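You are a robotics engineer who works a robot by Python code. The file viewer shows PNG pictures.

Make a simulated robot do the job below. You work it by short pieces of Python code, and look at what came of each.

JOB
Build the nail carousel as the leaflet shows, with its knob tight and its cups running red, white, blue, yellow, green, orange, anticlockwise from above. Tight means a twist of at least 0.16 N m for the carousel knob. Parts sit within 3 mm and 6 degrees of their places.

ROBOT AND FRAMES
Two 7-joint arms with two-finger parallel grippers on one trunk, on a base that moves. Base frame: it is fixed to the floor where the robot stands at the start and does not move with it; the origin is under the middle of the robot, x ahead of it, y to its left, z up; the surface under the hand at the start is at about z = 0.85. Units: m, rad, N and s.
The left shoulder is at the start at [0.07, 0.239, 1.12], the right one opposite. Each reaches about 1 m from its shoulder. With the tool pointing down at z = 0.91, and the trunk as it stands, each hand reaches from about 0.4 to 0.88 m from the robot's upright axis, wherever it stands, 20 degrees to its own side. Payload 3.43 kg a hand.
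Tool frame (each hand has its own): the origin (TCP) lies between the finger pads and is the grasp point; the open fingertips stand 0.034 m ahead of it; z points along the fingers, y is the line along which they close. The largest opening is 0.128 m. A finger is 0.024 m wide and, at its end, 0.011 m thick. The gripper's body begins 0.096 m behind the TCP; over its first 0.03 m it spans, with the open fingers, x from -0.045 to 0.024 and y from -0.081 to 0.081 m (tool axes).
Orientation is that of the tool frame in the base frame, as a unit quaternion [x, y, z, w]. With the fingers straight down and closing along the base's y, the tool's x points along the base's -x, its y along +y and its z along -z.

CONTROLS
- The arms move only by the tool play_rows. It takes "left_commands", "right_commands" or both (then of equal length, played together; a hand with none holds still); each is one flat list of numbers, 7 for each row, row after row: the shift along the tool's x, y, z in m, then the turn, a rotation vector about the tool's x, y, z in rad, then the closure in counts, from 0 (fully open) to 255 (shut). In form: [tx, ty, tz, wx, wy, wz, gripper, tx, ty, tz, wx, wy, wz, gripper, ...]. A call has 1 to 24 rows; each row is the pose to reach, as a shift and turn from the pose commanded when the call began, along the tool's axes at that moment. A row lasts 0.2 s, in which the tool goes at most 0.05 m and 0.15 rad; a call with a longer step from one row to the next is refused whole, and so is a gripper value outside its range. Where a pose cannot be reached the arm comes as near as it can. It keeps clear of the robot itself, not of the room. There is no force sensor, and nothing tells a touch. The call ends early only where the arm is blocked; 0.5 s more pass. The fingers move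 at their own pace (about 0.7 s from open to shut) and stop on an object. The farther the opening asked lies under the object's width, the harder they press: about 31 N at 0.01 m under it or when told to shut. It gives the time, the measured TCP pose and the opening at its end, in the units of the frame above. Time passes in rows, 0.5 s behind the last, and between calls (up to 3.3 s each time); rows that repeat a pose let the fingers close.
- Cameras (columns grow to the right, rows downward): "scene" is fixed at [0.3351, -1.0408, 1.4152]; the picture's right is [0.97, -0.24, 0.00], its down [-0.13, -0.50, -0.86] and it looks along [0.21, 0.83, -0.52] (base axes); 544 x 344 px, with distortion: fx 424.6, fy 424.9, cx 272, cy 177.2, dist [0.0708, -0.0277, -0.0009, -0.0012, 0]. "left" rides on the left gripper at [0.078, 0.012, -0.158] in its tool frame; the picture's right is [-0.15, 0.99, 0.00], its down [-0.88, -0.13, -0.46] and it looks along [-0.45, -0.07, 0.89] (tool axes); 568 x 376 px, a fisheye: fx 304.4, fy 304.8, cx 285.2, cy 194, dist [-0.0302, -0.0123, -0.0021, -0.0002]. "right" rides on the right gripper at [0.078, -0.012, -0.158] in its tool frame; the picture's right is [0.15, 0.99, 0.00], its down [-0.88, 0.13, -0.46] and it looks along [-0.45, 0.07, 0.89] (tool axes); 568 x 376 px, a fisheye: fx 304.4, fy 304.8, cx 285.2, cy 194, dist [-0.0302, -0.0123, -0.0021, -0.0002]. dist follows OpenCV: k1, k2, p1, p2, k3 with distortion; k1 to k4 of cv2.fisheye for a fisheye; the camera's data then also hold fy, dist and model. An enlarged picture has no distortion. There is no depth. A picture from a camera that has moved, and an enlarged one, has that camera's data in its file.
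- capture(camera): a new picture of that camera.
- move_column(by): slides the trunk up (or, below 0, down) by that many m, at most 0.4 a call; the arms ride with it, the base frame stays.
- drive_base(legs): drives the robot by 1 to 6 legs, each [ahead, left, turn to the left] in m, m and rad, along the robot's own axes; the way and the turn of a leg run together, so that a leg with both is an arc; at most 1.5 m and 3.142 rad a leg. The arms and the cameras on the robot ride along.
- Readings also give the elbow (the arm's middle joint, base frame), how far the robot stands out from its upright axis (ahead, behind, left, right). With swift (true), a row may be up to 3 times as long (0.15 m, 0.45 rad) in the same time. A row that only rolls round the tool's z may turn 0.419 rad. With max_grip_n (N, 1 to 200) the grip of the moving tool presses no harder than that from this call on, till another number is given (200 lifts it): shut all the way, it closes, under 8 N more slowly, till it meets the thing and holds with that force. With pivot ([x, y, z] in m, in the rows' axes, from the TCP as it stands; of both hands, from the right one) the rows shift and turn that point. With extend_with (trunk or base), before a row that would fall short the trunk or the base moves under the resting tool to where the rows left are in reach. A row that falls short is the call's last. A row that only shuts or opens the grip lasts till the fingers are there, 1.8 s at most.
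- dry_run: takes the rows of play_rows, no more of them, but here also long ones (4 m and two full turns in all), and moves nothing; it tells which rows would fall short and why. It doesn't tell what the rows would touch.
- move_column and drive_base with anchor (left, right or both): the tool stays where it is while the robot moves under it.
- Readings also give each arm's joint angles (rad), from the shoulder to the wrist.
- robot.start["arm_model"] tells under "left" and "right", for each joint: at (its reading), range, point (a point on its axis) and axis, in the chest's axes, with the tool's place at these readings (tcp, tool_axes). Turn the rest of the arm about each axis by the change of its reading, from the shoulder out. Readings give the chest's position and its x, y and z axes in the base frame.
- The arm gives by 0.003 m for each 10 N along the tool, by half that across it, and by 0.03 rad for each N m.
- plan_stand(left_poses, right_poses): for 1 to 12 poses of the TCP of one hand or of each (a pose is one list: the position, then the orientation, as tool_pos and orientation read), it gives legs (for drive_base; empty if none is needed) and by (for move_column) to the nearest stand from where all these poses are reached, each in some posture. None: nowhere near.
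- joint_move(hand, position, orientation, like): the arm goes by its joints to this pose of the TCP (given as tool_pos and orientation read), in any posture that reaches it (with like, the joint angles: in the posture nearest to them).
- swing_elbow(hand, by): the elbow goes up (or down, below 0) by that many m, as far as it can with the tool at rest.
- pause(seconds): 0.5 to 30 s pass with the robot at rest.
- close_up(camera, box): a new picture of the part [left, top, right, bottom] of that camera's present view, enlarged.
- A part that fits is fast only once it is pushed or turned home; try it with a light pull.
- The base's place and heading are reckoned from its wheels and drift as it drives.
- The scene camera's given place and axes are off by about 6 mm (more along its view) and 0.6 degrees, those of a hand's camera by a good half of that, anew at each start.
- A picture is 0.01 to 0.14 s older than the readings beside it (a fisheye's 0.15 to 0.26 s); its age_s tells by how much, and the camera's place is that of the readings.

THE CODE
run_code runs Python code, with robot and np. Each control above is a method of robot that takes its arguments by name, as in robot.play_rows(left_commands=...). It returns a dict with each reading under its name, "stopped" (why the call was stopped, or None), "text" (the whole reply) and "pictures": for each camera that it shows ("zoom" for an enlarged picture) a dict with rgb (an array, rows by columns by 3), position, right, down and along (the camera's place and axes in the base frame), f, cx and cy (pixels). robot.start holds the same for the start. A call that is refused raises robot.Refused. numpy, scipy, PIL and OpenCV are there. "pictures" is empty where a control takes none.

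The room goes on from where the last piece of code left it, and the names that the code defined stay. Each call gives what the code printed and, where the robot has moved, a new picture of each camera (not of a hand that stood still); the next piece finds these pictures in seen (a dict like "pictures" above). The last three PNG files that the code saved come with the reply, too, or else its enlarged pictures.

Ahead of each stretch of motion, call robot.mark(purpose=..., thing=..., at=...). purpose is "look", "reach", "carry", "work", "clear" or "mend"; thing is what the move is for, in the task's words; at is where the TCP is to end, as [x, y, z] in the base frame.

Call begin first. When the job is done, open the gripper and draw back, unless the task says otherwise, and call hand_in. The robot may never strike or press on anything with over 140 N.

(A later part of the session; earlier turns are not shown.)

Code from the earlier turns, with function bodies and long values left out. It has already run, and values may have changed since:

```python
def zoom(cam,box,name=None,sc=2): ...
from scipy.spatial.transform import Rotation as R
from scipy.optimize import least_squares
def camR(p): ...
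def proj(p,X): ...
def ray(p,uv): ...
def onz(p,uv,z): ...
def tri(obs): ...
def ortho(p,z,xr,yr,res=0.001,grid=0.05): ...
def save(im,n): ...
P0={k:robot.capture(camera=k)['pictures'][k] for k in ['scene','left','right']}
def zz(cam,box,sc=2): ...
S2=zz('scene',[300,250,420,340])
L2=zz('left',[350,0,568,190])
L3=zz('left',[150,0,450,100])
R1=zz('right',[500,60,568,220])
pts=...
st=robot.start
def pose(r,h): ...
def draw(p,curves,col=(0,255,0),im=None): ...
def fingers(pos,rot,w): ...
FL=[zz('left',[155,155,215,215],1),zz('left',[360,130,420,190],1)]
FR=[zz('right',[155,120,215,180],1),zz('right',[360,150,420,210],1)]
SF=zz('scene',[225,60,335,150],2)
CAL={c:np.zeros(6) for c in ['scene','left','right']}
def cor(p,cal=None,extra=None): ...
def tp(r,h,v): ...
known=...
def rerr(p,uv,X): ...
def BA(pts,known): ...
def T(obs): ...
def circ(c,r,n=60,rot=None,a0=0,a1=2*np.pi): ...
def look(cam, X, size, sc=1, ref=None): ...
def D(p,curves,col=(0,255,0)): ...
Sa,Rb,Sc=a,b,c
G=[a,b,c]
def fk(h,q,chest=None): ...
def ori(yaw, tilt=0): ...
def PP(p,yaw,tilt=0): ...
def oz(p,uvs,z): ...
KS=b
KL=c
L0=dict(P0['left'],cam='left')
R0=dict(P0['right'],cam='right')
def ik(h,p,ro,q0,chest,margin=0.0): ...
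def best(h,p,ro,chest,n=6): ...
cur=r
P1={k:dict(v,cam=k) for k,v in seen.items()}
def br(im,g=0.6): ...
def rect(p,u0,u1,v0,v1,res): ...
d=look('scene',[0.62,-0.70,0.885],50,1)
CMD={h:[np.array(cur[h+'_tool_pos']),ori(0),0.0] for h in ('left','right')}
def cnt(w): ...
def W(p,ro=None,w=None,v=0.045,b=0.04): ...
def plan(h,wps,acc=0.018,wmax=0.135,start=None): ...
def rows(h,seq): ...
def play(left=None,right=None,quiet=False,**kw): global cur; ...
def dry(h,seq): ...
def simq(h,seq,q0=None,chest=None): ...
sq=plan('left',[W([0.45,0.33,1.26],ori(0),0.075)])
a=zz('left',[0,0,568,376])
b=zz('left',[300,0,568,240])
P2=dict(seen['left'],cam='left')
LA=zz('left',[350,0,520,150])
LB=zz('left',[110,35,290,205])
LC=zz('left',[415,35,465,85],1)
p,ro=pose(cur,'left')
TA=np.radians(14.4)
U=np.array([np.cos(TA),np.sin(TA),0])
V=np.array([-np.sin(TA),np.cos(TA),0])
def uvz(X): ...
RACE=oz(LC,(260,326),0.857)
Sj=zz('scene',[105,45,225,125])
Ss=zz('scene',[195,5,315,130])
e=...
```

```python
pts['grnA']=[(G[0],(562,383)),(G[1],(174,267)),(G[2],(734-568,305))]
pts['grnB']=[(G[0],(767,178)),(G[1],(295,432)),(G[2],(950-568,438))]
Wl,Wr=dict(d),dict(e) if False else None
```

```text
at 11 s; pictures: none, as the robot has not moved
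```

```python
pts['bluA']=[(S2,(260,537))]; pts['bluB']=[(S2,(554,370))]
del pts['bluA'],pts['bluB']
pts['bossc']=[(Sa,(540,276)),(Rb,(485,573))]
pts['jigbolt']=[(LA,(125,946)),(Sj,(1024,396)),(L2,(848,571)),(R1,(1005,1060))]
pts['yelA']=[(L3,(409,575)),(LB,(352,983))]; pts['yelB']=[(L3,(613,481)),(LB,(527,913))]; pts['yelC']=[(L3,(529,684)),(LB,(487,1065))]
groups=[['redA','redB','redC','redD','orA','orB','orC','orD','grnA','grnB','yelA','yelB','yelC'],['bolt1','bolt2','bolt3'],['trayA','trayB','trayC']]
EXTRA={}
def sid(p): return (p['cam'],)+tuple(np.round(p['position'],4))
def BA(pts,known,sp=0.0008,sr=0.0015):
    names=list(pts); X0=np.array([tri([(cor(p),uv) for p,uv in pts[n]])[0] for n in names]); ix={n:i for i,n in enumerate(names)}
    cams=['scene','left','right']; stands=sorted({sid(p) for n in names for p,_ in pts[n] if p['cam']!='scene'}); ns=len(stands)
    # rays in camera axes, once
    def pre(p,uv):
        Rc=camR(p); u,s_,vt=np.linalg.svd(Rc); Rc=u@vt
        return p['cam'],(stands.index(sid(p)) if sid(p) in stands else -1),np.array(p['position']),Rc,camR(p)@ray(p,uv)[0]
    O=[(ix[n],)+pre(p,uv) for n in names for p,uv in pts[n]]; K=[(X,s)+pre(p,uv) for p,uv,X,s in known]
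    def f(x):
        cal={c:x[6*i:6*i+6] for i,c in enumerate(cams)}; E=x[18:18+6*ns].reshape(-1,6); X=x[18+6*ns:].reshape(-1,3); out=[]; cc={}
        def err(c,si,pos,Rc,dc,Xi):
            if (c,si) not in cc:
                dd=cal[c]+(E[si] if si>=0 else 0); cc[(c,si)]=(dd[:3],R.from_rotvec(dd[3:]).as_matrix())
            t,Rm=cc[(c,si)]; v=Rm@(Rc@(Xi-pos)-t); dn=dc/np.linalg.norm(dc); return v-dn*(v@dn)
        for i,c,si,pos,Rc,dc in O: out.append(err(c,si,pos,Rc,dc,X[i])/0.0005)
        for Xi,s,c,si,pos,Rc,dc in K: out.append(err(c,-1,pos,Rc,dc,Xi)/(s*(1.5 if c=='scene' else 1)))
        out.append(cal['scene']/[.004,.004,.008,.007,.007,.007])
        for c in cams[1:]: out.append(cal[c]/[.0025,.0025,.004,.004,.004,.004])
        out.append((E/([sp]*3+[sr]*3)).ravel())
        for g in groups:
            z=np.array([X[ix[n],2] for n in g]); out.append((z-z.mean())/0.0004)
        out.append((X[ix['tip'],:2]-X[ix['bossc'],:2])/0.0004)
        return np.concatenate(out)
    s=least_squares(f,np.r_[np.concatenate([CAL[c] for c in cams]),np.zeros(6*ns),X0.ravel()],loss='soft_l1',x_scale=0.001,max_nfev=30)
    for i,c in enumerate(cams): CAL[c]=s.x[6*i:6*i+6]
    for i,k in enumerate(stands): EXTRA[k]=s.x[18+6*i:24+6*i]
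    return dict(zip(names,s.x[18+6*ns:].reshape(-1,3))),s
XX,s=BA(pts,known); print(CAL,EXTRA,s.cost)
_cor=cor
def cor(p,cal=None,extra=None): return _cor(p,cal,EXTRA.get(sid(p)) if extra is None else extra)
for k,o in pts.items(): print(k,XX[k],[round(np.linalg.norm(rerr(cor(p),uv,XX[k]))*1e3,1) for p,uv in o])
for p,uv,X,_ in known: print(p['cam'],rerr(_cor(p),uv,X))
```

```text
{'scene': array([-0.0035, -0.0047, -0.0063, -0.0023, -0.0022,  0.007 ]), 'left': array([ 0.0039, -0.0023,  0.0021,  0.0011, -0.0014,  0.005 ]), 'right': array([-0.0016,  0.0027,  0.0009, -0.    ,  0.0029,  0.0077])} {('left', np.float64(0.3688), np.float64(0.3439), np.float64(1.4179)): array([-0.    ,  0.001 ,  0.    ,  0.001 , -0.0002,  0.0006]), ('left', np.float64(0.5995), np.float64(0.0349), np.float64(1.2608)): array([-0.    ,  0.0001, -0.0006, -0.0001,  0.0003,  0.    ]), ('right', np.float64(0.3824), np.float64(-0.4008), np.float64(1.3215)): array([ 0.0003,  0.0004,  0.    ,  0.0001, -0.    ,  0.0005])} 51.908683640015525
tip [ 0.4881 -0.2418  1.011 ] [np.float64(0.2), np.float64(0.2), np.float64(0.3)]
sleeve [0.3337 0.1247 0.8934] [np.float64(0.4), np.float64(0.3), np.float64(0.2), np.float64(0.0)]
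washer [0.3769 0.1806 0.8549] [np.float64(0.1), np.float64(0.3), np.float64(0.6), np.float64(0.2)]
ring [0.4723 0.3862 0.8575] [np.float64(0.3), np.float64(0.4), np.float64(0.1)]
hub [0.5198 0.2335 0.8886] [np.float64(0.0), np.float64(0.5), np.float64(0.0), np.float64(0.5)]
redA [0.3431 0.0526 0.886 ] [np.float64(0.6), np.float64(0.4), np.float64(0.5), np.float64(0.2)]
redB [0.3474 0.0306 0.8862] [np.float64(1.3), np.float64(0.2), np.float64(1.1), np.float64(0.5)]
redC [0.4031 0.0122 0.8864] [np.float64(1.0), np.float64(0.9), np.float64(0.3), np.float64(0.2)]
redD [0.3873 0.0912 0.8861] [np.float64(0.4), np.float64(0.5), np.float64(0.2), np.float64(0.4)]
redCb [0.4029 0.0123 0.8506] [np.float64(0.6), np.float64(0.5), np.float64(0.2)]
orA [0.454  0.0663 0.8862] [np.float64(0.7), np.float64(0.2), np.float64(0.4), np.float64(0.2)]
orB [0.484  0.0144 0.8864] [np.float64(0.3), np.float64(0.2), np.float64(0.3)]
orC [0.5047 0.014  0.8861] [np.float64(0.3), np.float64(0.1), np.float64(0.2)]
orD [0.5356 0.0654 0.8861] [np.float64(0.4), np.float64(1.2), np.float64(1.1), np.float64(0.5)]
trayA [0.4311 0.2591 0.8649] [np.float64(0.4), np.float64(1.0), np.float64(0.3), np.float64(1.1)]
trayB [0.4548 0.1696 0.865 ] [np.float64(0.1), np.float64(0.3), np.float64(0.3)]
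trayC [0.4961 0.3234 0.8649] [np.float64(0.7), np.float64(0.5), np.float64(0.9), np.float64(0.4)]
bolt1 [ 0.4946 -0.3638  0.8657] [np.float64(0.2), np.float64(0.6), np.float64(0.8)]
bolt2 [ 0.5281 -0.4909  0.8657] [np.float64(0.2), np.float64(0.1)]
bolt3 [ 0.588  -0.4754  0.866 ] [np.float64(0.3), np.float64(0.4)]
guide [ 0.5494 -0.4511  0.9828] [np.float64(0.2), np.float64(0.2)]
anvil [ 0.549  -0.4515  0.8827] [np.float64(0.1), np.float64(0.3), np.float64(0.5)]
dishhub [ 0.6773 -0.5291  0.8634] [np.float64(0.4), np.float64(0.3), np.float64(0.3)]
knob [ 0.5768 -0.044   0.873 ] [np.float64(0.5), np.float64(0.4), np.float64(2.8)]
grnA [ 0.6266 -0.266   0.8861] [np.float64(0.8), np.float64(0.5), np.float64(0.1)]
grnB [ 0.669  -0.2248  0.886 ] [np.float64(0.6), np.float64(0.3), np.float64(0.0)]
bossc [ 0.488  -0.2418  0.8837] [np.float64(0.1), np.float64(0.3)]
jigbolt [0.5213 0.5119 0.8644] [np.float64(0.1), np.float64(0.2), np.float64(0.3), np.float64(0.1)]
yelA [0.5705 0.0092 0.8863] [np.float64(0.5), np.float64(0.5)]
yelB [0.5518 0.088  0.8862] [np.float64(0.3), np.float64(0.3)]
yelC [0.614  0.0498 0.8863] [np.float64(0.2), np.float64(0.2)]
left [-0.0003  0.0003 -0.0002]
left [ 0.      0.0005 -0.0002]
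left [-0.0003 -0.0003 -0.0002]
left [ 0.0003 -0.0003  0.0001]
right [-0.0003  0.0001 -0.0001]
right [ 0.0002 -0.0001  0.0001]
right [-0.0005 -0.0001 -0.0002]
right [ 0.0004 -0.0002  0.0001]
scene [0.0012 0.0001 0.0008]
scene [-0.0002  0.0004  0.0009]
scene [ 0.0021 -0.0004  0.0008]
scene [-0.0003  0.0003  0.0008]
at 11 s; pictures: none, as the robot has not moved
```

```python
RACE=oz(LC,(260,326),0.855); print('race',RACE,uvz(RACE))
robot.mark(purpose='reach',thing='washer',at=[0.446,0.222,1.26])
r=robot.drive_base(legs=[[0,-0.11,0]]); print(r['text']); prev=cur; cur=r
```

```text
race [0.4083 0.6485 0.855 ] [0.5568 0.5265 0.855 ]
clock: 12.8
left_tool_pos: [0.4473, 0.2232, 1.2605]
left_orientation: [0.0, 1.0, 0.001, 0.0]
left_grip_width: 0.0751
left_joint angles: [1.836, 1.136, -1.484, 2.225, 1.857, -1.758, 1.121]
left_elbow: [0.2704, 0.5059, 1.4226]
right_tool_pos: [0.4575, -0.6546, 1.3615]
right_orientation: [0.293, 0.931, -0.207, 0.066]
right_grip_width: 0.1278
right_joint angles: [-0.127, 2.335, 0.119, 1.97, 1.868, -1.44, 1.084]
right_elbow: [0.1399, -0.658, 1.664]
trunk travel left (down, up): [-0.848, 0.092]
robot x, y, heading: [0.0018, -0.1084, 0.0]
stands out: [0.514, 0.299, 0.689, 0.629]
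chest position: [0.0058, -0.1079, 1.3673]
chest axes: [[1.0, 0.0002, -0.0027], [-0.0002, 1.0, -0.0014], [0.0027, 0.0014, 1.0]]
at 13 s; pictures: scene, right, left
```

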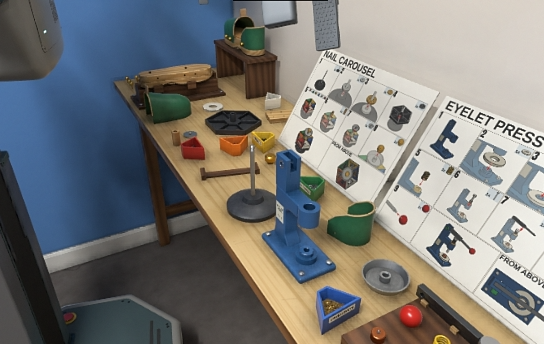

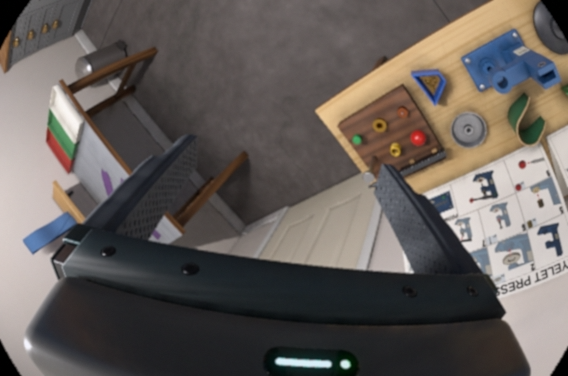

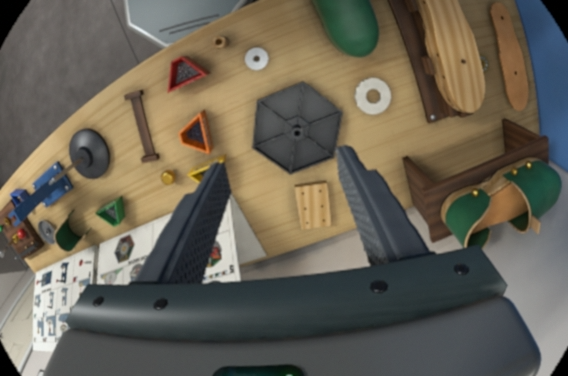

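```python
from scipy.ndimage import map_coordinates, gaussian_filter
def seg(a,b,n=12,m=0.1): return np.array(a)+np.linspace(m,1-m,n)[:,None]*(np.array(b)-np.array(a))
def efit(items,x0,sig,search=(14,7,4),minG=2.0,verbose=True):
    # items: list of (picture, model(x)->list of 3D polylines); returns params
    x=np.array(x0,float); x0=x.copy(); sig=np.array(sig,float)
    cams=[cor(p) for p,_ in items]; ims=[gaussian_filter(p['rgb'].astype(float),(1.2,1.2,0)) for p,_ in items]
    for S in search:
        obs=[]
        for c,im,(p,m) in zip(cams,ims,items):
            cs=m(x); uv=[proj(c,k) for k in cs]; tn=[np.gradient(u,axis=0) for u in uv]
            uv=np.vstack(uv); tn=np.vstack(tn); n=np.c_[-tn[:,1],tn[:,0]]; n/=np.linalg.norm(n,axis=1,keepdims=True)+1e-9
            s=np.arange(-S-1,S+1.01,0.5); q=uv[:,None]+s[None,:,None]*n[:,None]
            val=np.stack([map_coordinates(im[...,k],[q[...,1],q[...,0]],order=1,mode='nearest') for k in range(3)],-1)
            g=np.linalg.norm(val[:,4:]-val[:,:-4],axis=-1)/2; ss=s[2:-2]
            gw=g*np.exp(-0.5*(ss/S)**2); j=gw.argmax(1); I=np.arange(len(j))
            ok=(g[I,j]>minG)&(j>0)&(j<len(ss)-1)&(uv[:,0]>3)&(uv[:,1]>3)&(uv[:,0]<im.shape[1]-3)&(uv[:,1]<im.shape[0]-3)
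            jj=np.clip(j,1,len(ss)-2); den=g[I,jj-1]-2*g[I,jj]+g[I,jj+1]
            off=ss[jj]+np.clip(np.where(den<-1e-6,0.5*(g[I,jj-1]-g[I,jj+1])/np.minimum(den,-1e-6),0),-1,1)*0.5
            obs.append((uv+off[:,None]*n,n,ok))
        def f(y):
            xx=x0+y*sig; o=[]
            for c,(p,m),(t,n,ok) in zip(cams,items,obs):
                uv=proj(c,np.vstack(m(xx))); o.append((((uv-t)*n).sum(1))[ok])
            return np.concatenate(o+[y*0.5])
        s_=least_squares(f,(x-x0)/sig,loss='cauchy',f_scale=max(1.0,S/5)); x=x0+s_.x*sig
    res=s_.fun[:-len(x)]
    if verbose: print('fit',x,'n',len(res),'inl',round((np.abs(res)<1.5).mean(),2),'med',np.median(np.abs(res)).round(2))
    return x
def show(items,x,name,extra=[]):
    ims=[D(p,m(x)+extra) for p,m in items]; h=max(i.shape[0] for i in ims)
    save(np.hstack([np.pad(i,((0,h-i.shape[0]),(0,0),(0,0))) for i in ims]),name)
CAMOFF={'left':np.array([0.0778,0.0115,-0.1578]),'right':np.array([0.0778,-0.0115,-0.1578])}
for h in ('left','right'):
    p,ro=pose(cur,h); print(h,ro.inv().apply(seen[h]['position']-p),(R.from_matrix(camR(seen[h]).T).inv()*ro).as_rotvec(), (R.from_matrix(camR(P0[h]).T).inv()*pose(st,h)[1]).as_rotvec())
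a=look('left',[0.3769,0.1806,0.855],50)
mw=lambda x:[circ([x[0],x[1],0.855],x[2]),circ([x[0],x[1],0.855],x[3],30)]
x=efit([(a,mw)],[0.3769,0.1806,0.021,0.006],[.005,.005,.001,.001],(30,15,7,4)); show([(a,mw)],x,'a.png')
b=look('left',[0.52,0.2335,0.865],110,2)
def hexa(c,r,a0,z): 
    a=np.radians(a0)+np.arange(7)*np.pi/3; v=np.c_[c[0]+r*np.cos(a),c[1]+r*np.sin(a),np.full(7,z)]; return [seg(v[i],v[i+1]) for i in range(6)]
mt=lambda x:hexa(x,x[3],x[2],0.865)+[circ([x[0],x[1],0.889],x[4],30),circ([x[0],x[1],0.889],x[5],30)]
x=efit([(b,mt)],[0.52,0.2335,44.3,0.093,0.011,0.006],[.005,.005,2,.002,.001,.001],(20,10,7,4)); show([(b,mt)],x,'b.png')
```

```text
left [ 0.0773  0.0122 -0.158 ] [ 0.3489  0.4076 -1.6823] [ 0.348   0.4061 -1.6824]
right [ 0.0773 -0.0122 -0.1612] [ 0.3915  0.3369 -1.3951] [ 0.3896  0.3367 -1.395 ]
fit [0.377  0.1857 0.0209 0.0063] n 92 inl 1.0 med 0.08
fit [ 0.5191  0.2365 44.6843  0.09    0.008   0.0074] n 98 inl 0.67 med 0.67
at 13 s; pictures: a.png, b.png
```

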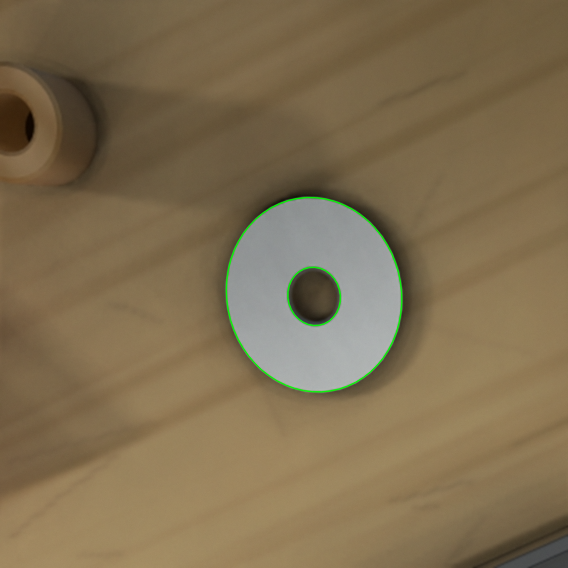

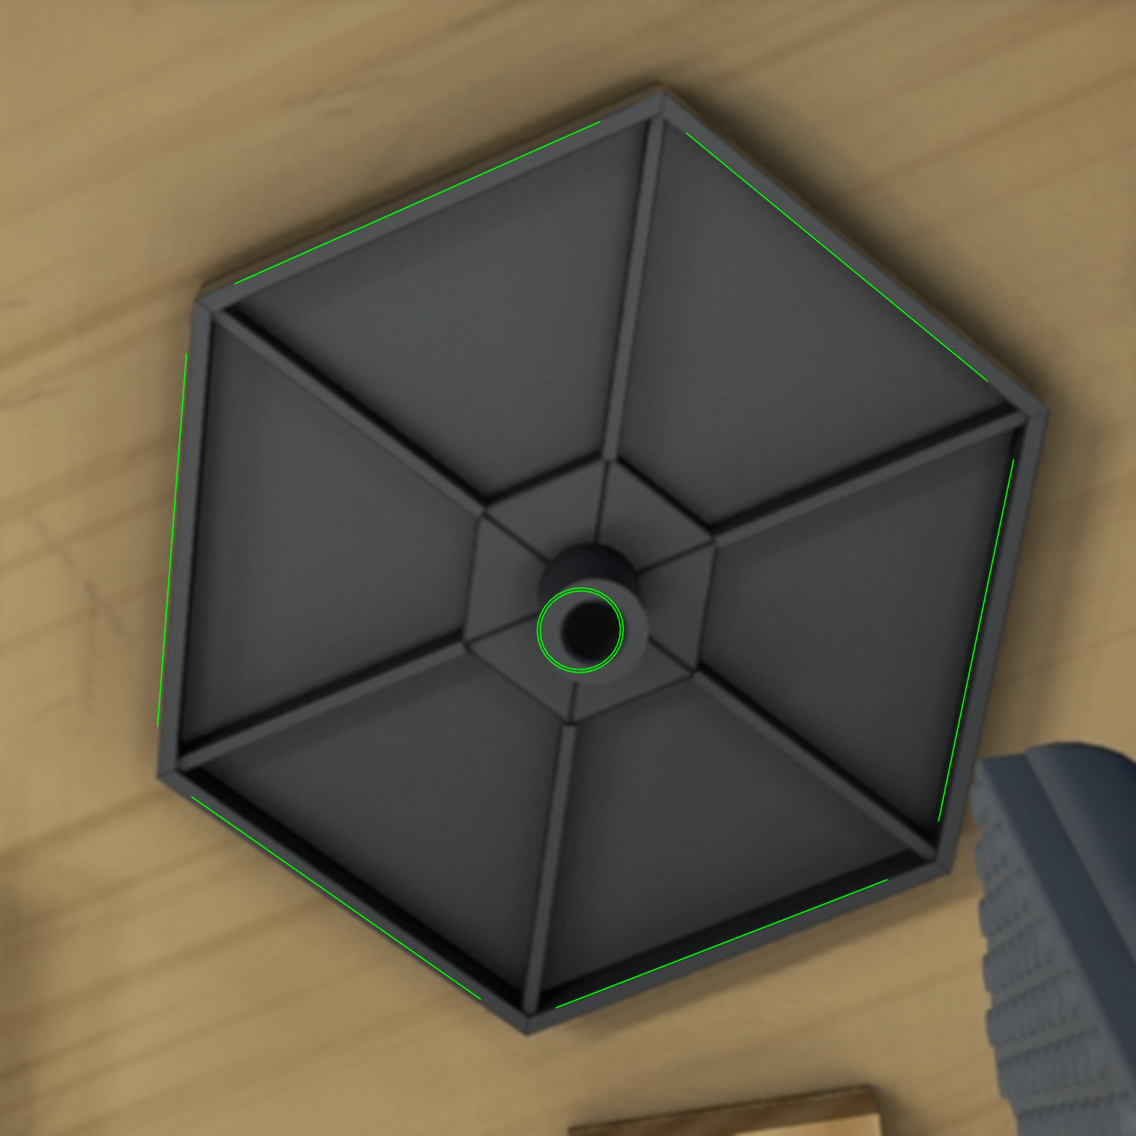

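```python
def Rcam(p):
    u,s_,vt=np.linalg.svd(camR(p)); return R.from_matrix((u@vt).T)
MNT={'left':R.from_rotvec([0.3485,0.407,-1.6823]),'right':R.from_rotvec([0.3905,0.3368,-1.395])}
CAMOFF={'left':np.array([0.0778,0.0118,-0.158]),'right':np.array([0.0778,-0.0118,-0.158])}
def tool(p):
    ro=Rcam(p)*MNT[p['cam']]; return np.array(p['position'])-ro.apply(CAMOFF[p['cam']]),ro
def tpp(p,v): a,b=tool(p); return a+b.apply(v)
known=[]; w=0.064
for h,F,uv in (('left',FL,[(326,162),(392,377),(153,170),(153,400)]),('right',FR,[(394,195),(392,428),(210,172),(142,382)])):
    for i,v in enumerate([[.012,-w,.034],[-.012,-w,.034],[.012,w,.034],[-.012,w,.034]]):
        known.append((F[i//2],uv[i],tpp(F[0],v),0.0004))
known+=[(SF,(218,375),tpp(R0,[.012,w,.034]),0.0008),(SF,(324,367),tpp(R0,[-.012,w,.034]),0.0008),
        (SF,(614,64),tpp(L0,[.012,w,.034]),0.001),(SF,(684,60),tpp(L0,[-.012,w,.034]),0.001)]
EXTRA.clear(); XX,s=BA(pts,known); print(CAL,[v for v in EXTRA.values()],s.cost)
for k in ('tip','bossc','sleeve','washer','hub','redA','redCb','trayA','dishhub','knob'): print(k,XX[k])
for p,uv,X,_ in known: print(p['cam'],rerr(_cor(p),uv,X))
x=efit([(a,mw)],[0.3769,0.1856,0.021,0.006],[.005,.005,.001,.001],(30,15,7,4))
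print(tool(a)[0],tool(a)[1].as_quat())
```

```text
{'scene': array([-0.0044, -0.0038, -0.0049, -0.0033, -0.0033,  0.0069]), 'left': array([ 0.0017, -0.0018,  0.002 ,  0.0016, -0.0019,  0.0036]), 'right': array([-0.0018,  0.0022,  0.0015,  0.0006,  0.0024,  0.0065])} [array([-0.    ,  0.0012,  0.0002,  0.0012, -0.0003,  0.0007]), array([ 0.0002, -0.0002, -0.0006, -0.0003,  0.0001, -0.0002]), array([-0.    ,  0.0005, -0.0001,  0.0002,  0.0002,  0.0004])] 51.8641553877346
tip [ 0.4881 -0.2426  1.0114]
bossc [ 0.488  -0.2426  0.8845]
sleeve [0.3345 0.1233 0.8942]
washer [0.3776 0.1791 0.8558]
hub [0.5203 0.2317 0.8896]
redA [0.3438 0.0513 0.8869]
redCb [0.4035 0.0111 0.8515]
trayA [0.4318 0.2574 0.8659]
dishhub [ 0.6766 -0.5292  0.864 ]
knob [ 0.5769 -0.0453  0.8739]
left [-0.0002  0.     -0.0001]
left [ 0.0001  0.0003 -0.    ]
left [-0.0003 -0.0001 -0.0002]
left [ 0.0003 -0.0001  0.0001]
right [-0.0002  0.0001 -0.0001]
right [0.0003 0.     0.0001]
right [-0.0006 -0.     -0.0002]
right [ 0.0003 -0.0002  0.0001]
scene [ 0.001  -0.      0.0004]
scene [-0.0003  0.0002  0.0004]
scene [ 0.0023 -0.0003  0.0012]
scene [0.     0.0004 0.0012]
fit [0.3775 0.1839 0.0209 0.0063] n 92 inl 1.0 med 0.08
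[0.4479 0.2236 1.2605] [0.0001 1.     0.0009 0.0003]
at 13 s; pictures: none, as the robot has not moved
```

```python
CMD['left'][0]=tool(a)[0].copy()
pr=dict(robot.capture(camera='right')['pictures']['right'],cam='right'); CMD['right'][0]=tool(pr)[0].copy()
sq=plan('left',[W([0.3775,0.184,1.0],ori(0),0.06),W([0.3775,0.184,0.925])])
dry('left',sq)
robot.mark(purpose='reach',thing='washer',at=[0.3775,0.184,0.886])
play(left=sq)
def cap(h): return dict(robot.capture(camera=h)['pictures'][h],cam=h)
def stat(h):
    p=cap(h); t,ro=tool(p); print(h,'camTCP',t,'-cmd mm',((t-CMD[h][0])*1e3).round(1),'rot',((ro*CMD[h][1].inv()).as_rotvec()*1e3).round(1)); return p,t,ro
p,t,ro=stat('left')
a=look('left',[0.3775,0.184,0.856],110)
mw=lambda x:[circ([x[0],x[1],x[2]],0.0209),circ([x[0],x[1],x[2]],x[3],30)]
x=efit([(a,mw)],[0.3775,0.184,0.856,0.0063],[.005,.005,.003,.001],(30,15,7,4)); show([(a,mw)],x,'a.png',fingers(t,ro,cur['left_grip_width']))
```

```text
left 11 every row is in reach
["left joints allow a turn about the tool's z of: [4.538, -1.745]"]
left rows 11 at [0.3791 0.1835 0.9247] err mm [ 1.6 -0.5 -0.3] rot [2. 2. 2.] w 0.0599 q [1.185, 1.068, -1.826, 2.332, 1.005, -1.292, 1.372] chest z 1.3655
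left camTCP [0.3791 0.1823 0.9256] -cmd mm [ 1.6 -1.7  0.6] rot [2.8 0.2 0.5]
fit [0.3783 0.1805 0.8541 0.0063] n 92 inl 1.0 med 0.13
at 15 s; pictures: scene, left, a.png
```

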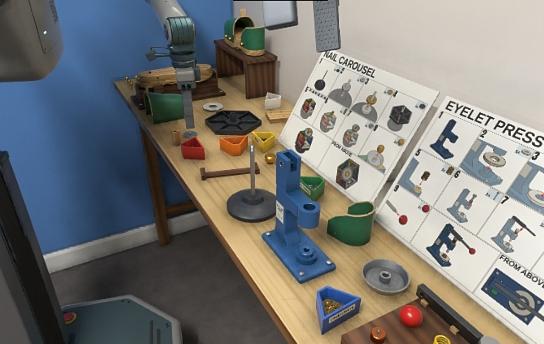

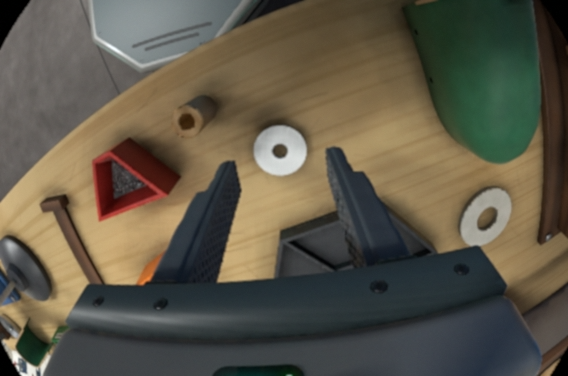

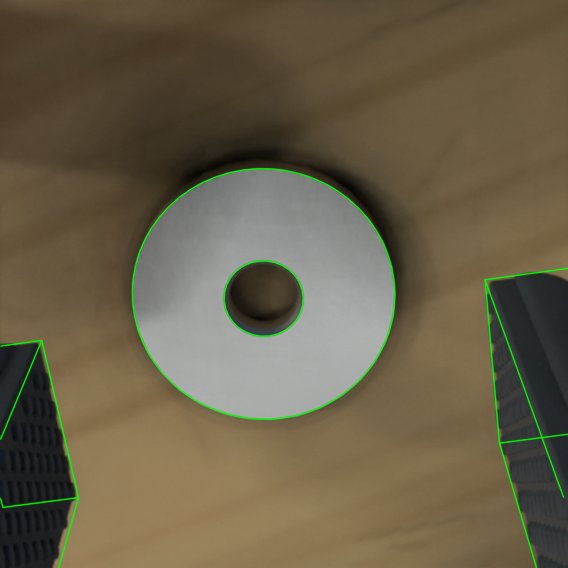

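```python
b=look('scene',[0.3775,0.179,0.875],50,2)
mws=lambda x:[circ([x[0],x[1],0.8558],0.0209),circ([x[0],x[1],0.8558],0.0063,30)]
off=np.array([0.3776,0.1791,0.8558])-x[:3]; print(off)
save(D(b,mws([0.3776,0.1791])+fingers(t+off,ro,0.06)),'a.png')
```

```text
[-0.0007 -0.0014  0.0017]
at 15 s; pictures: a.png
```

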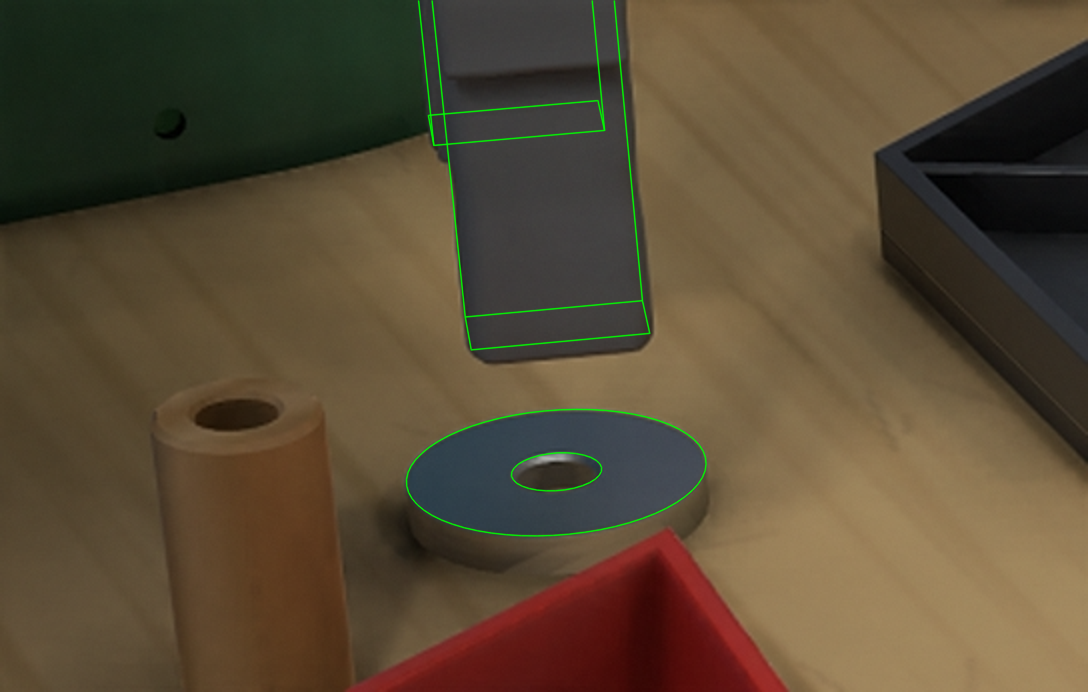

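```python
def grip(h,w,n=1,**kw):
    p,r_,_=CMD[h]; return play(**{h:[(p,r_,cnt(w))]*n},**kw)
p0=CMD['left'][0]+[-0.0008,-0.0018,-0.041]
sq=plan('left',[W(p0+[0,0,0.01],b=0.005),W(p0,v=0.012)])
play(left=sq+[(p0,ori(0),255)],max_grip_n=20)
print(cur['left_grip_width'])
PW=p0.copy()
if 0.036<cur['left_grip_width']<0.045:
    tgt=np.array([0.488,-0.2410,1.0114+0.034+0.008])
    sq=plan('left',[W(p0+[0,0,0.10],b=0.05),W([0.475,-0.17,1.085],b=0.06),W(tgt+[0,0,0.025],b=0.02),W(tgt,v=0.015)])
    dry('left',sq)
```

```text
["left joints allow a turn about the tool's z of: [4.712, -1.745]"]
left rows 5 at [0.3766 0.1826 0.8854] err mm [-0.1  0.4  1.4] rot [0. 0. 0.] w 0.0409 q [1.121, 1.035, -1.864, 2.26, 0.923, -1.225, 1.379] chest z 1.3688
0.0409
left 16 every row is in reach
at 18 s; pictures: scene, left
```

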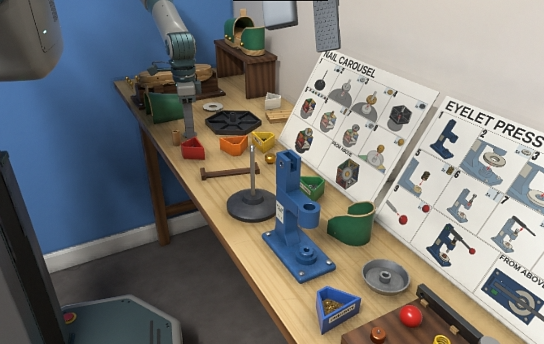

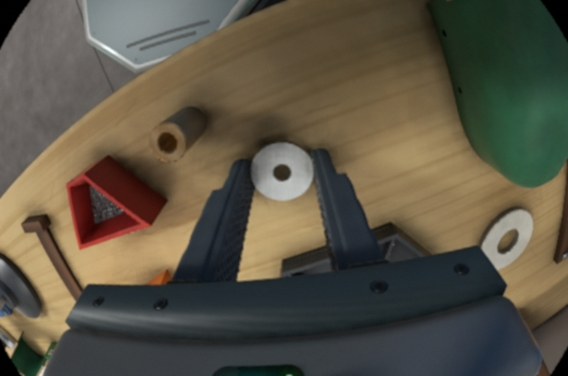

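```python
p,t,ro=stat('left')
a=look('left',t+[0,0,-0.03],90)
x=efit([(a,mw)],[*(t+[0,0,-0.03]),0.0063],[.005,.005,.003,.001],(30,15,7,4)); show([(a,mw)],x,'a.png',fingers(t,ro,cur['left_grip_width']))
print('in tool',ro.inv().apply(x[:3]-t))
b=look('scene',[0.3775,0.179,0.865],40,2); save(b['rgb'],'b.png')
```

```text
left camTCP [0.3765 0.1814 0.8842] -cmd mm [-0.2 -0.8  0.2] rot [-0.7 -1.7  1.7]
fit [0.377  0.1813 0.854  0.0063] n 92 inl 0.93 med 0.21
in tool [-0.0004 -0.0001  0.0302]
at 18 s; pictures: a.png, b.png
```

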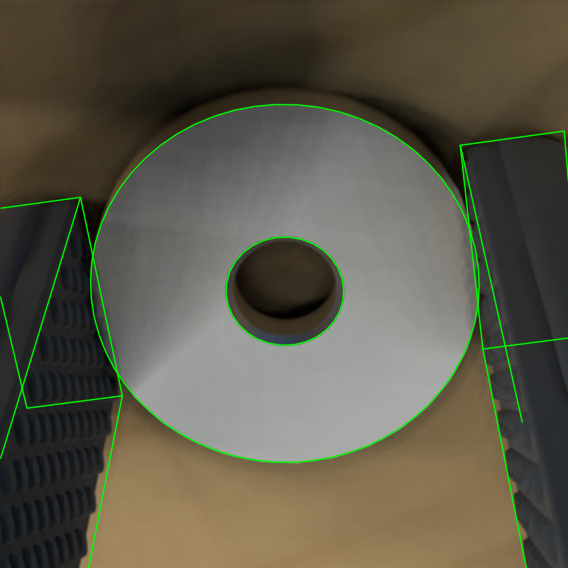

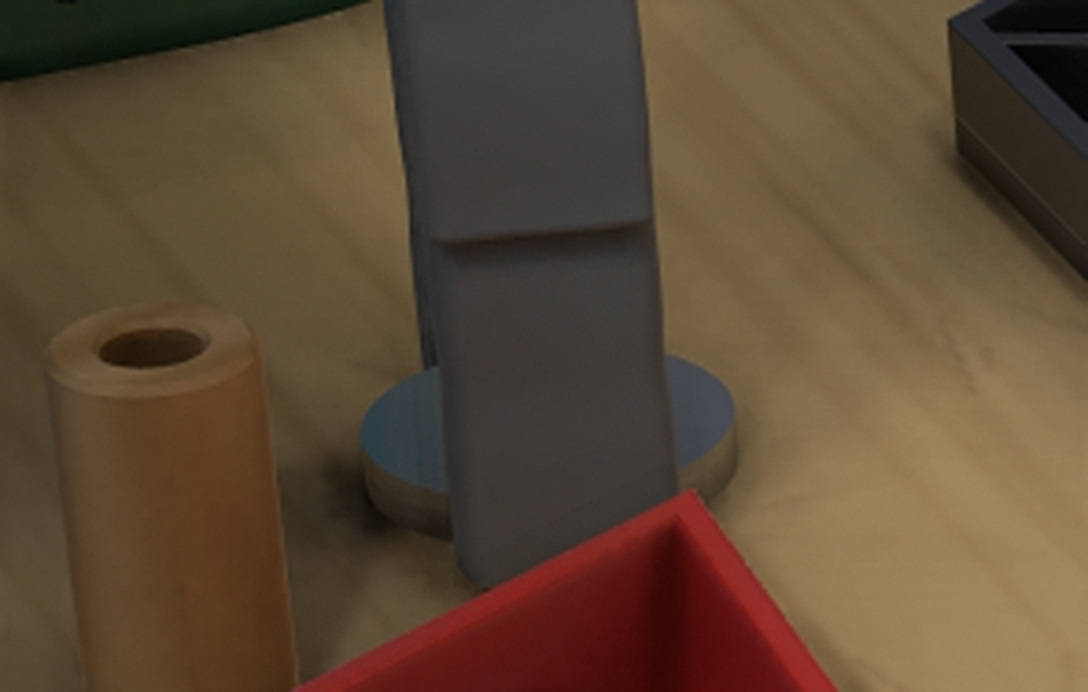

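```python
robot.mark(purpose='carry',thing='washer',at=[0.488,-0.241,0.921])
play(left=sq)
p,t,ro=stat('left')
a=look('left',t+[0,0,-0.045],130,2)
x=efit([(a,mw)],[*(t+[0,0,-0.03]),0.0063],[.005,.005,.003,.001],(30,15,7,4)); print('in tool',ro.inv().apply(x[:3]-t))
show([(a,mw)],x,'a.png')
b=look('scene',[0.488,-0.2426,1.01],50,2); save(b['rgb'],'b.png')
```

```text
["left joints allow a turn about the tool's z of: [4.712, -1.396]"]
left rows 16 at [ 0.488  -0.2426  1.0534] err mm [ 0.  -1.6 -0. ] rot [ 2. -2.  2.] w 0.0409 q [1.422, 0.003, -1.614, 1.696, 1.412, -1.546, 1.7] chest z 1.3686
left camTCP [ 0.4883 -0.2426  1.0529] -cmd mm [ 0.3 -1.6 -0.5] rot [ 2.8 -3.6  2.6]
fit [ 0.4889 -0.2427  1.0227  0.0063] n 92 inl 0.91 med 0.24
in tool [-0.0004 -0.0001  0.0303]
at 22 s; pictures: scene, left, a.png, b.png
```

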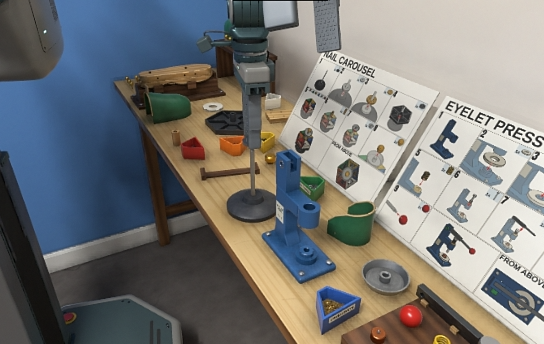

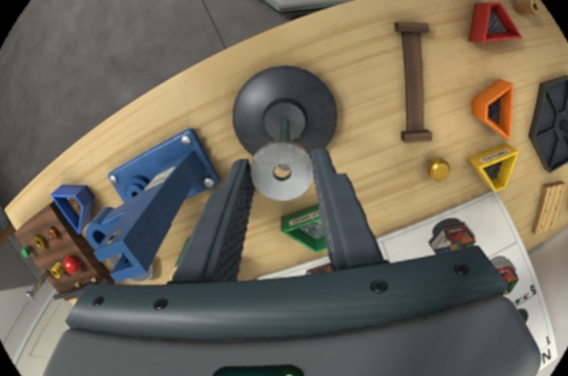

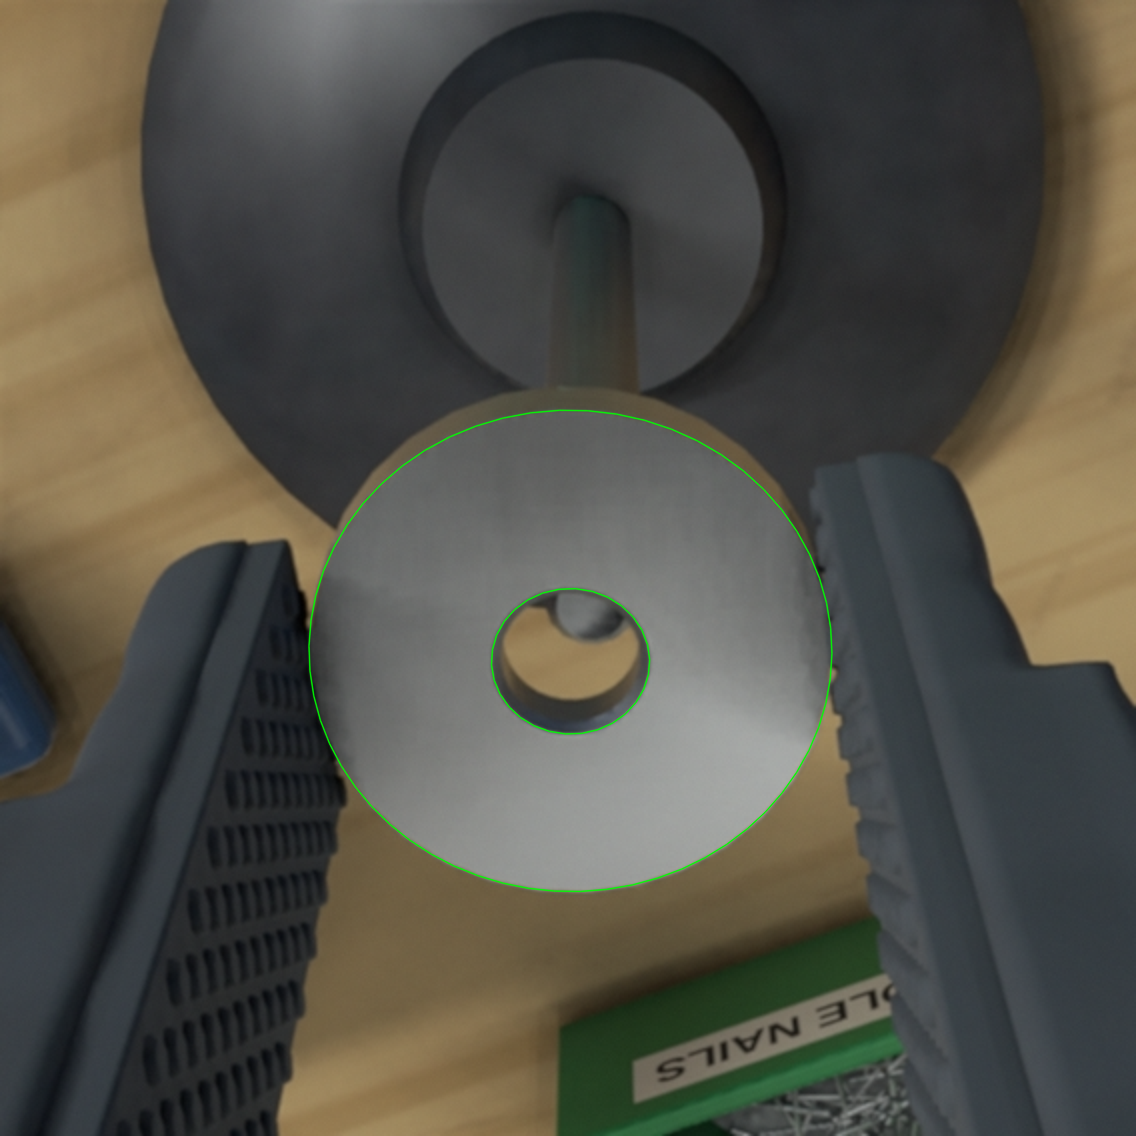

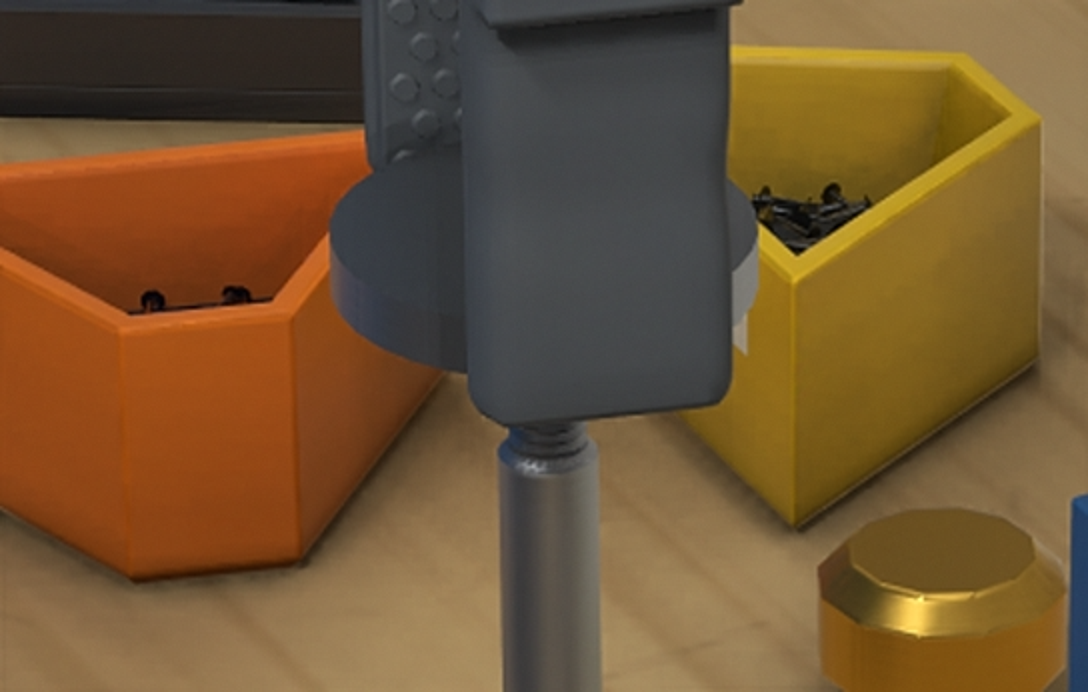

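```python
wc=x[:3].copy()
mb=lambda x:[circ([x[0],x[1],x[2]],0.022,50,a0=np.radians(50),a1=np.radians(310))]
xb=efit([(a,mb)],[0.4885,-0.2405,0.883],[.003,.003,.002],(20,10,5))
for z in (1.009,1.010,1.011): print(z,oz(a,(588,604),z)-wc)
mtip=lambda x:[circ([x[0],x[1],x[2]],0.003,20),circ([x[0],x[1],x[2]-0.001],0.004,20)]
save(D(a,mb(xb)+mtip([xb[0],xb[1],xb[2]+0.127])),'a.png')
def cylsil(cam,c,r,z0,z1,n=10):
    d=np.array(c[:2])-cam['position'][:2]; L=np.linalg.norm(d); d/=L; nrm=np.array([-d[1],d[0]])
    s=r/L; co=np.sqrt(1-s*s)
    return [seg([*(np.array(c[:2])+r*(k*co*nrm-s*d)),z0],[*(np.array(c[:2])+r*(k*co*nrm-s*d)),z1],n,0.0) for k in (-1,1)]
cb=cor(b)
ms=lambda x:cylsil(cb,[x[0],-0.2426],x[1],0.978,0.997)
xs=efit([(b,ms)],[0.488,0.005],[.003,.0005],(15,7,4))
mww=lambda x:cylsil(cb,[x[0],-0.2447],0.021,1.0185,1.0225)
xw=efit([(b,mww)],[0.4885],[.003],(15,7,4))
save(D(b,ms(xs)+mww(xw)+[circ([xw[0],-0.2447,1.0235],0.021),circ([xw[0],-0.2447,1.0175],0.021)]),'b.png')
```

```text
fit [ 0.4894 -0.2408  0.8833] n 51 inl 1.0 med 0.11
1.009 [ 0.0008  0.0013 -0.0137]
1.01 [ 0.0004  0.0014 -0.0127]
1.011 [-0.      0.0014 -0.0117]
fit [0.4881 0.005 ] n 20 inl 1.0 med 0.27
fit [0.4876] n 20 inl 0.6 med 1.08
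at 22 s; pictures: a.png, b.png
```

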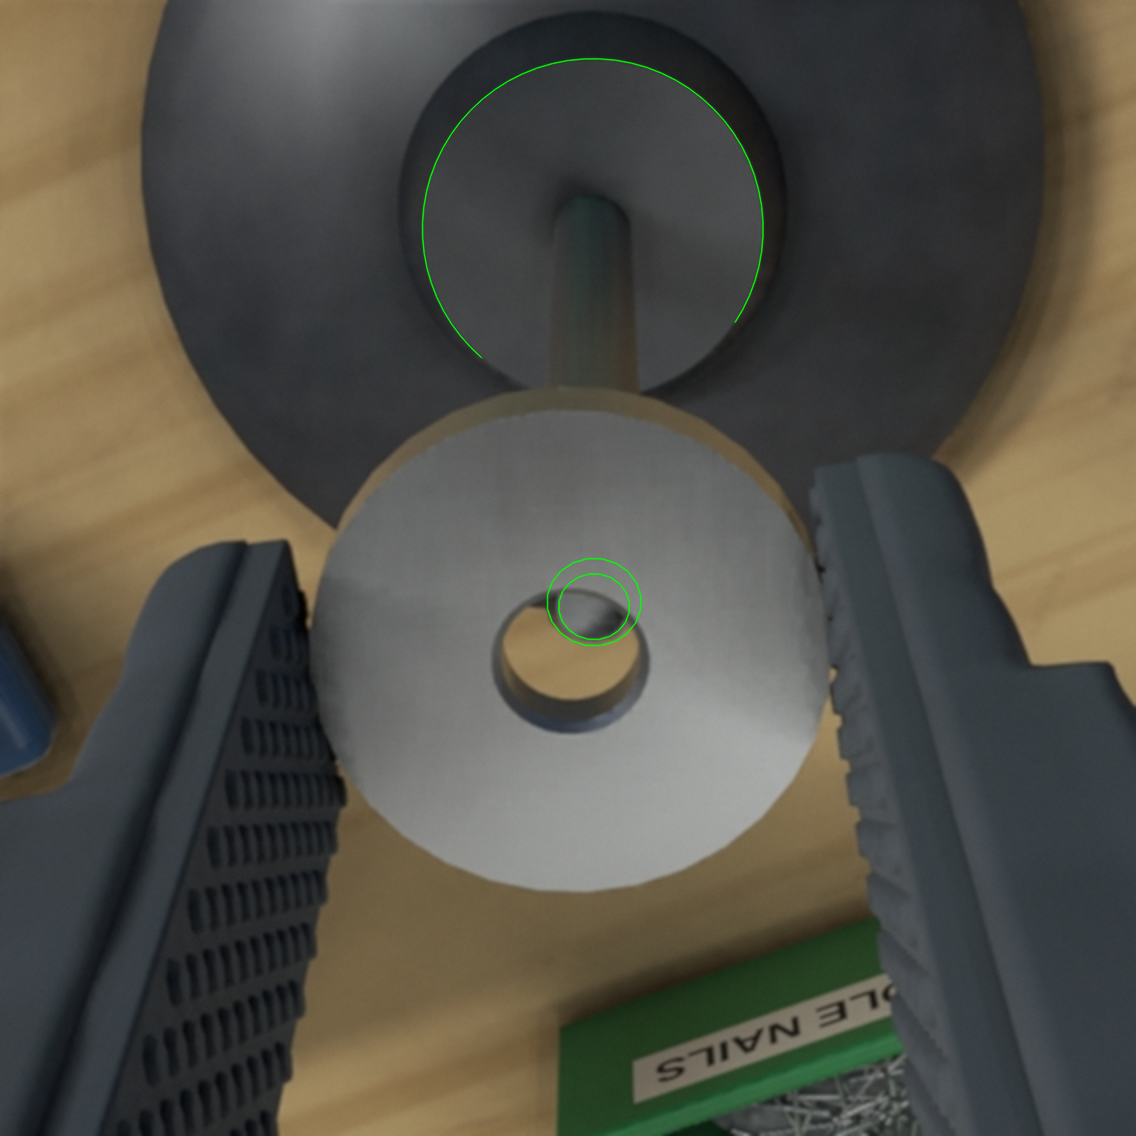

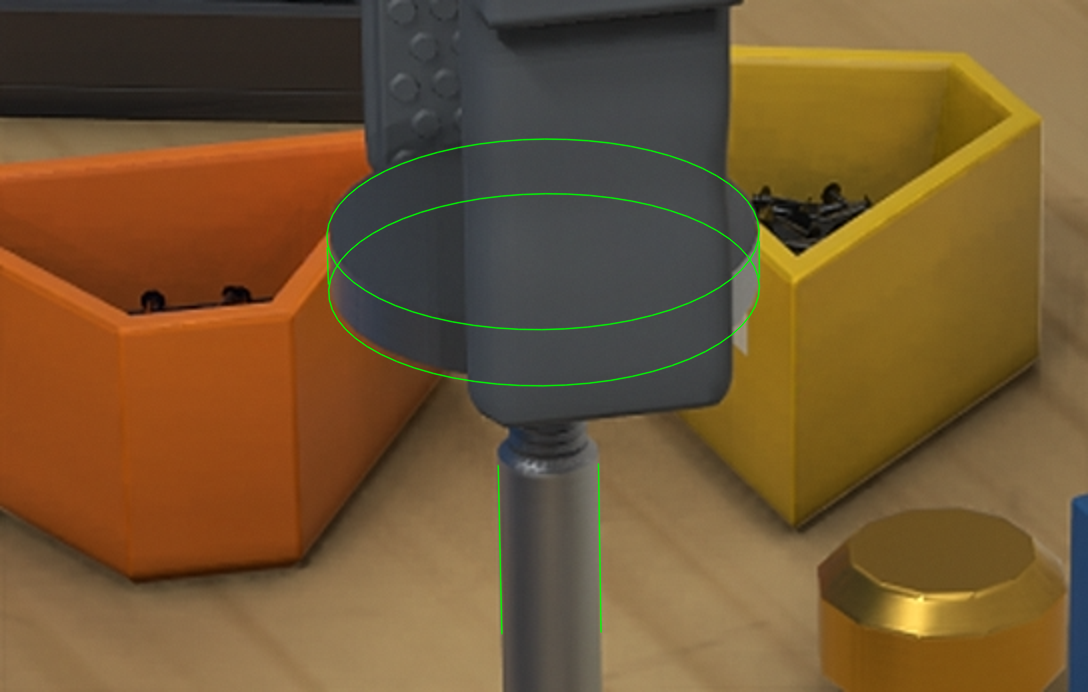

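```python
p0=CMD['left'][0]+[0.0004,0.0015,0]
H0=p0.copy()
sq=plan('left',[W(p0+[0,0,-0.003],v=0.004,b=0.001),W(p0+[0,0,-0.035],v=0.008)])
play(left=sq)
p,t,ro=stat('left')
a=look('left',t+[0,0,-0.035],110,1)
x=efit([(a,lambda x:mw(x)[:1])],[*(t+[0,0,-0.03]),0.0063],[.005,.005,.003,.001],(30,15,7,4)); print('in tool',ro.inv().apply(x[:3]-t))
b=look('scene',[0.488,-0.2426,0.995],60,1)
save(a['rgb'],'a.png');save(b['rgb'],'b.png')
```

```text
["left joints allow a turn about the tool's z of: [4.712, -1.571]"]
left rows 6 at [ 0.489  -0.2408  1.0179] err mm [ 0.6 -1.3 -0.5] rot [2. 0. 2.] w 0.0409 q [1.372, 0.005, -1.651, 1.676, 1.358, -1.511, 1.686] chest z 1.3686
left camTCP [ 0.4881 -0.2404  1.017 ] -cmd mm [-0.3 -0.9 -1.4] rot [ 2.7 -2.3  2. ]
fit [ 0.485  -0.24    0.9931  0.0063] n 55 inl 0.62 med 1.28
in tool [0.0031 0.0004 0.0239]
at 24 s; pictures: scene, left, a.png, b.png
```

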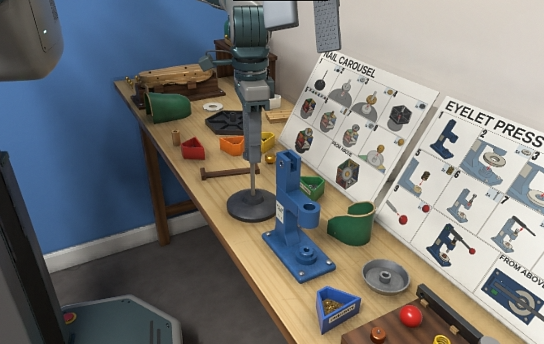

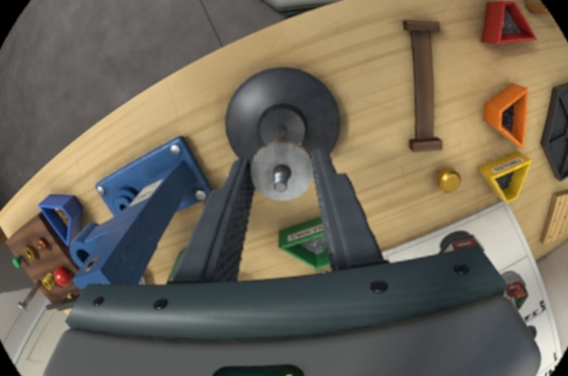

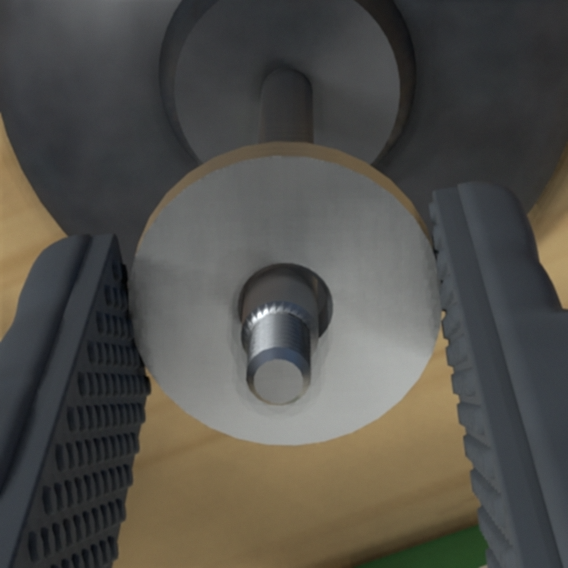

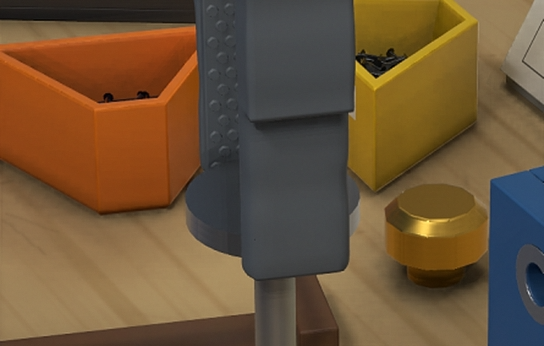

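```python
pe=H0+[0,-0.0003,-0.1332]
sq=plan('left',[W(pe+[0,0,0.01],v=0.025,b=0),W(pe,v=0.006)])
play(left=sq)
p,t,ro=stat('left')
a=look('left',t+[0,0,-0.03],130,1)
b=look('scene',[0.488,-0.2426,0.89],60,2)
save(a['rgb'],'a.png');save(b['rgb'],'b.png')
```

```text
["left joints allow a turn about the tool's z of: [4.712, -1.92]"]
left rows 7 at [ 0.4897 -0.24    0.9185] err mm [ 1.3 -0.2 -1.7] rot [ 2. -2.  0.] w 0.0409 q [1.241, -0.01, -1.752, 1.564, 1.232, -1.4, 1.634] chest z 1.3688
left camTCP [ 0.4893 -0.2405  0.9195] -cmd mm [ 0.9 -0.7 -0.7] rot [ 3.3 -2.1  1.5]
at 25 s; pictures: scene, left, a.png, b.png
```

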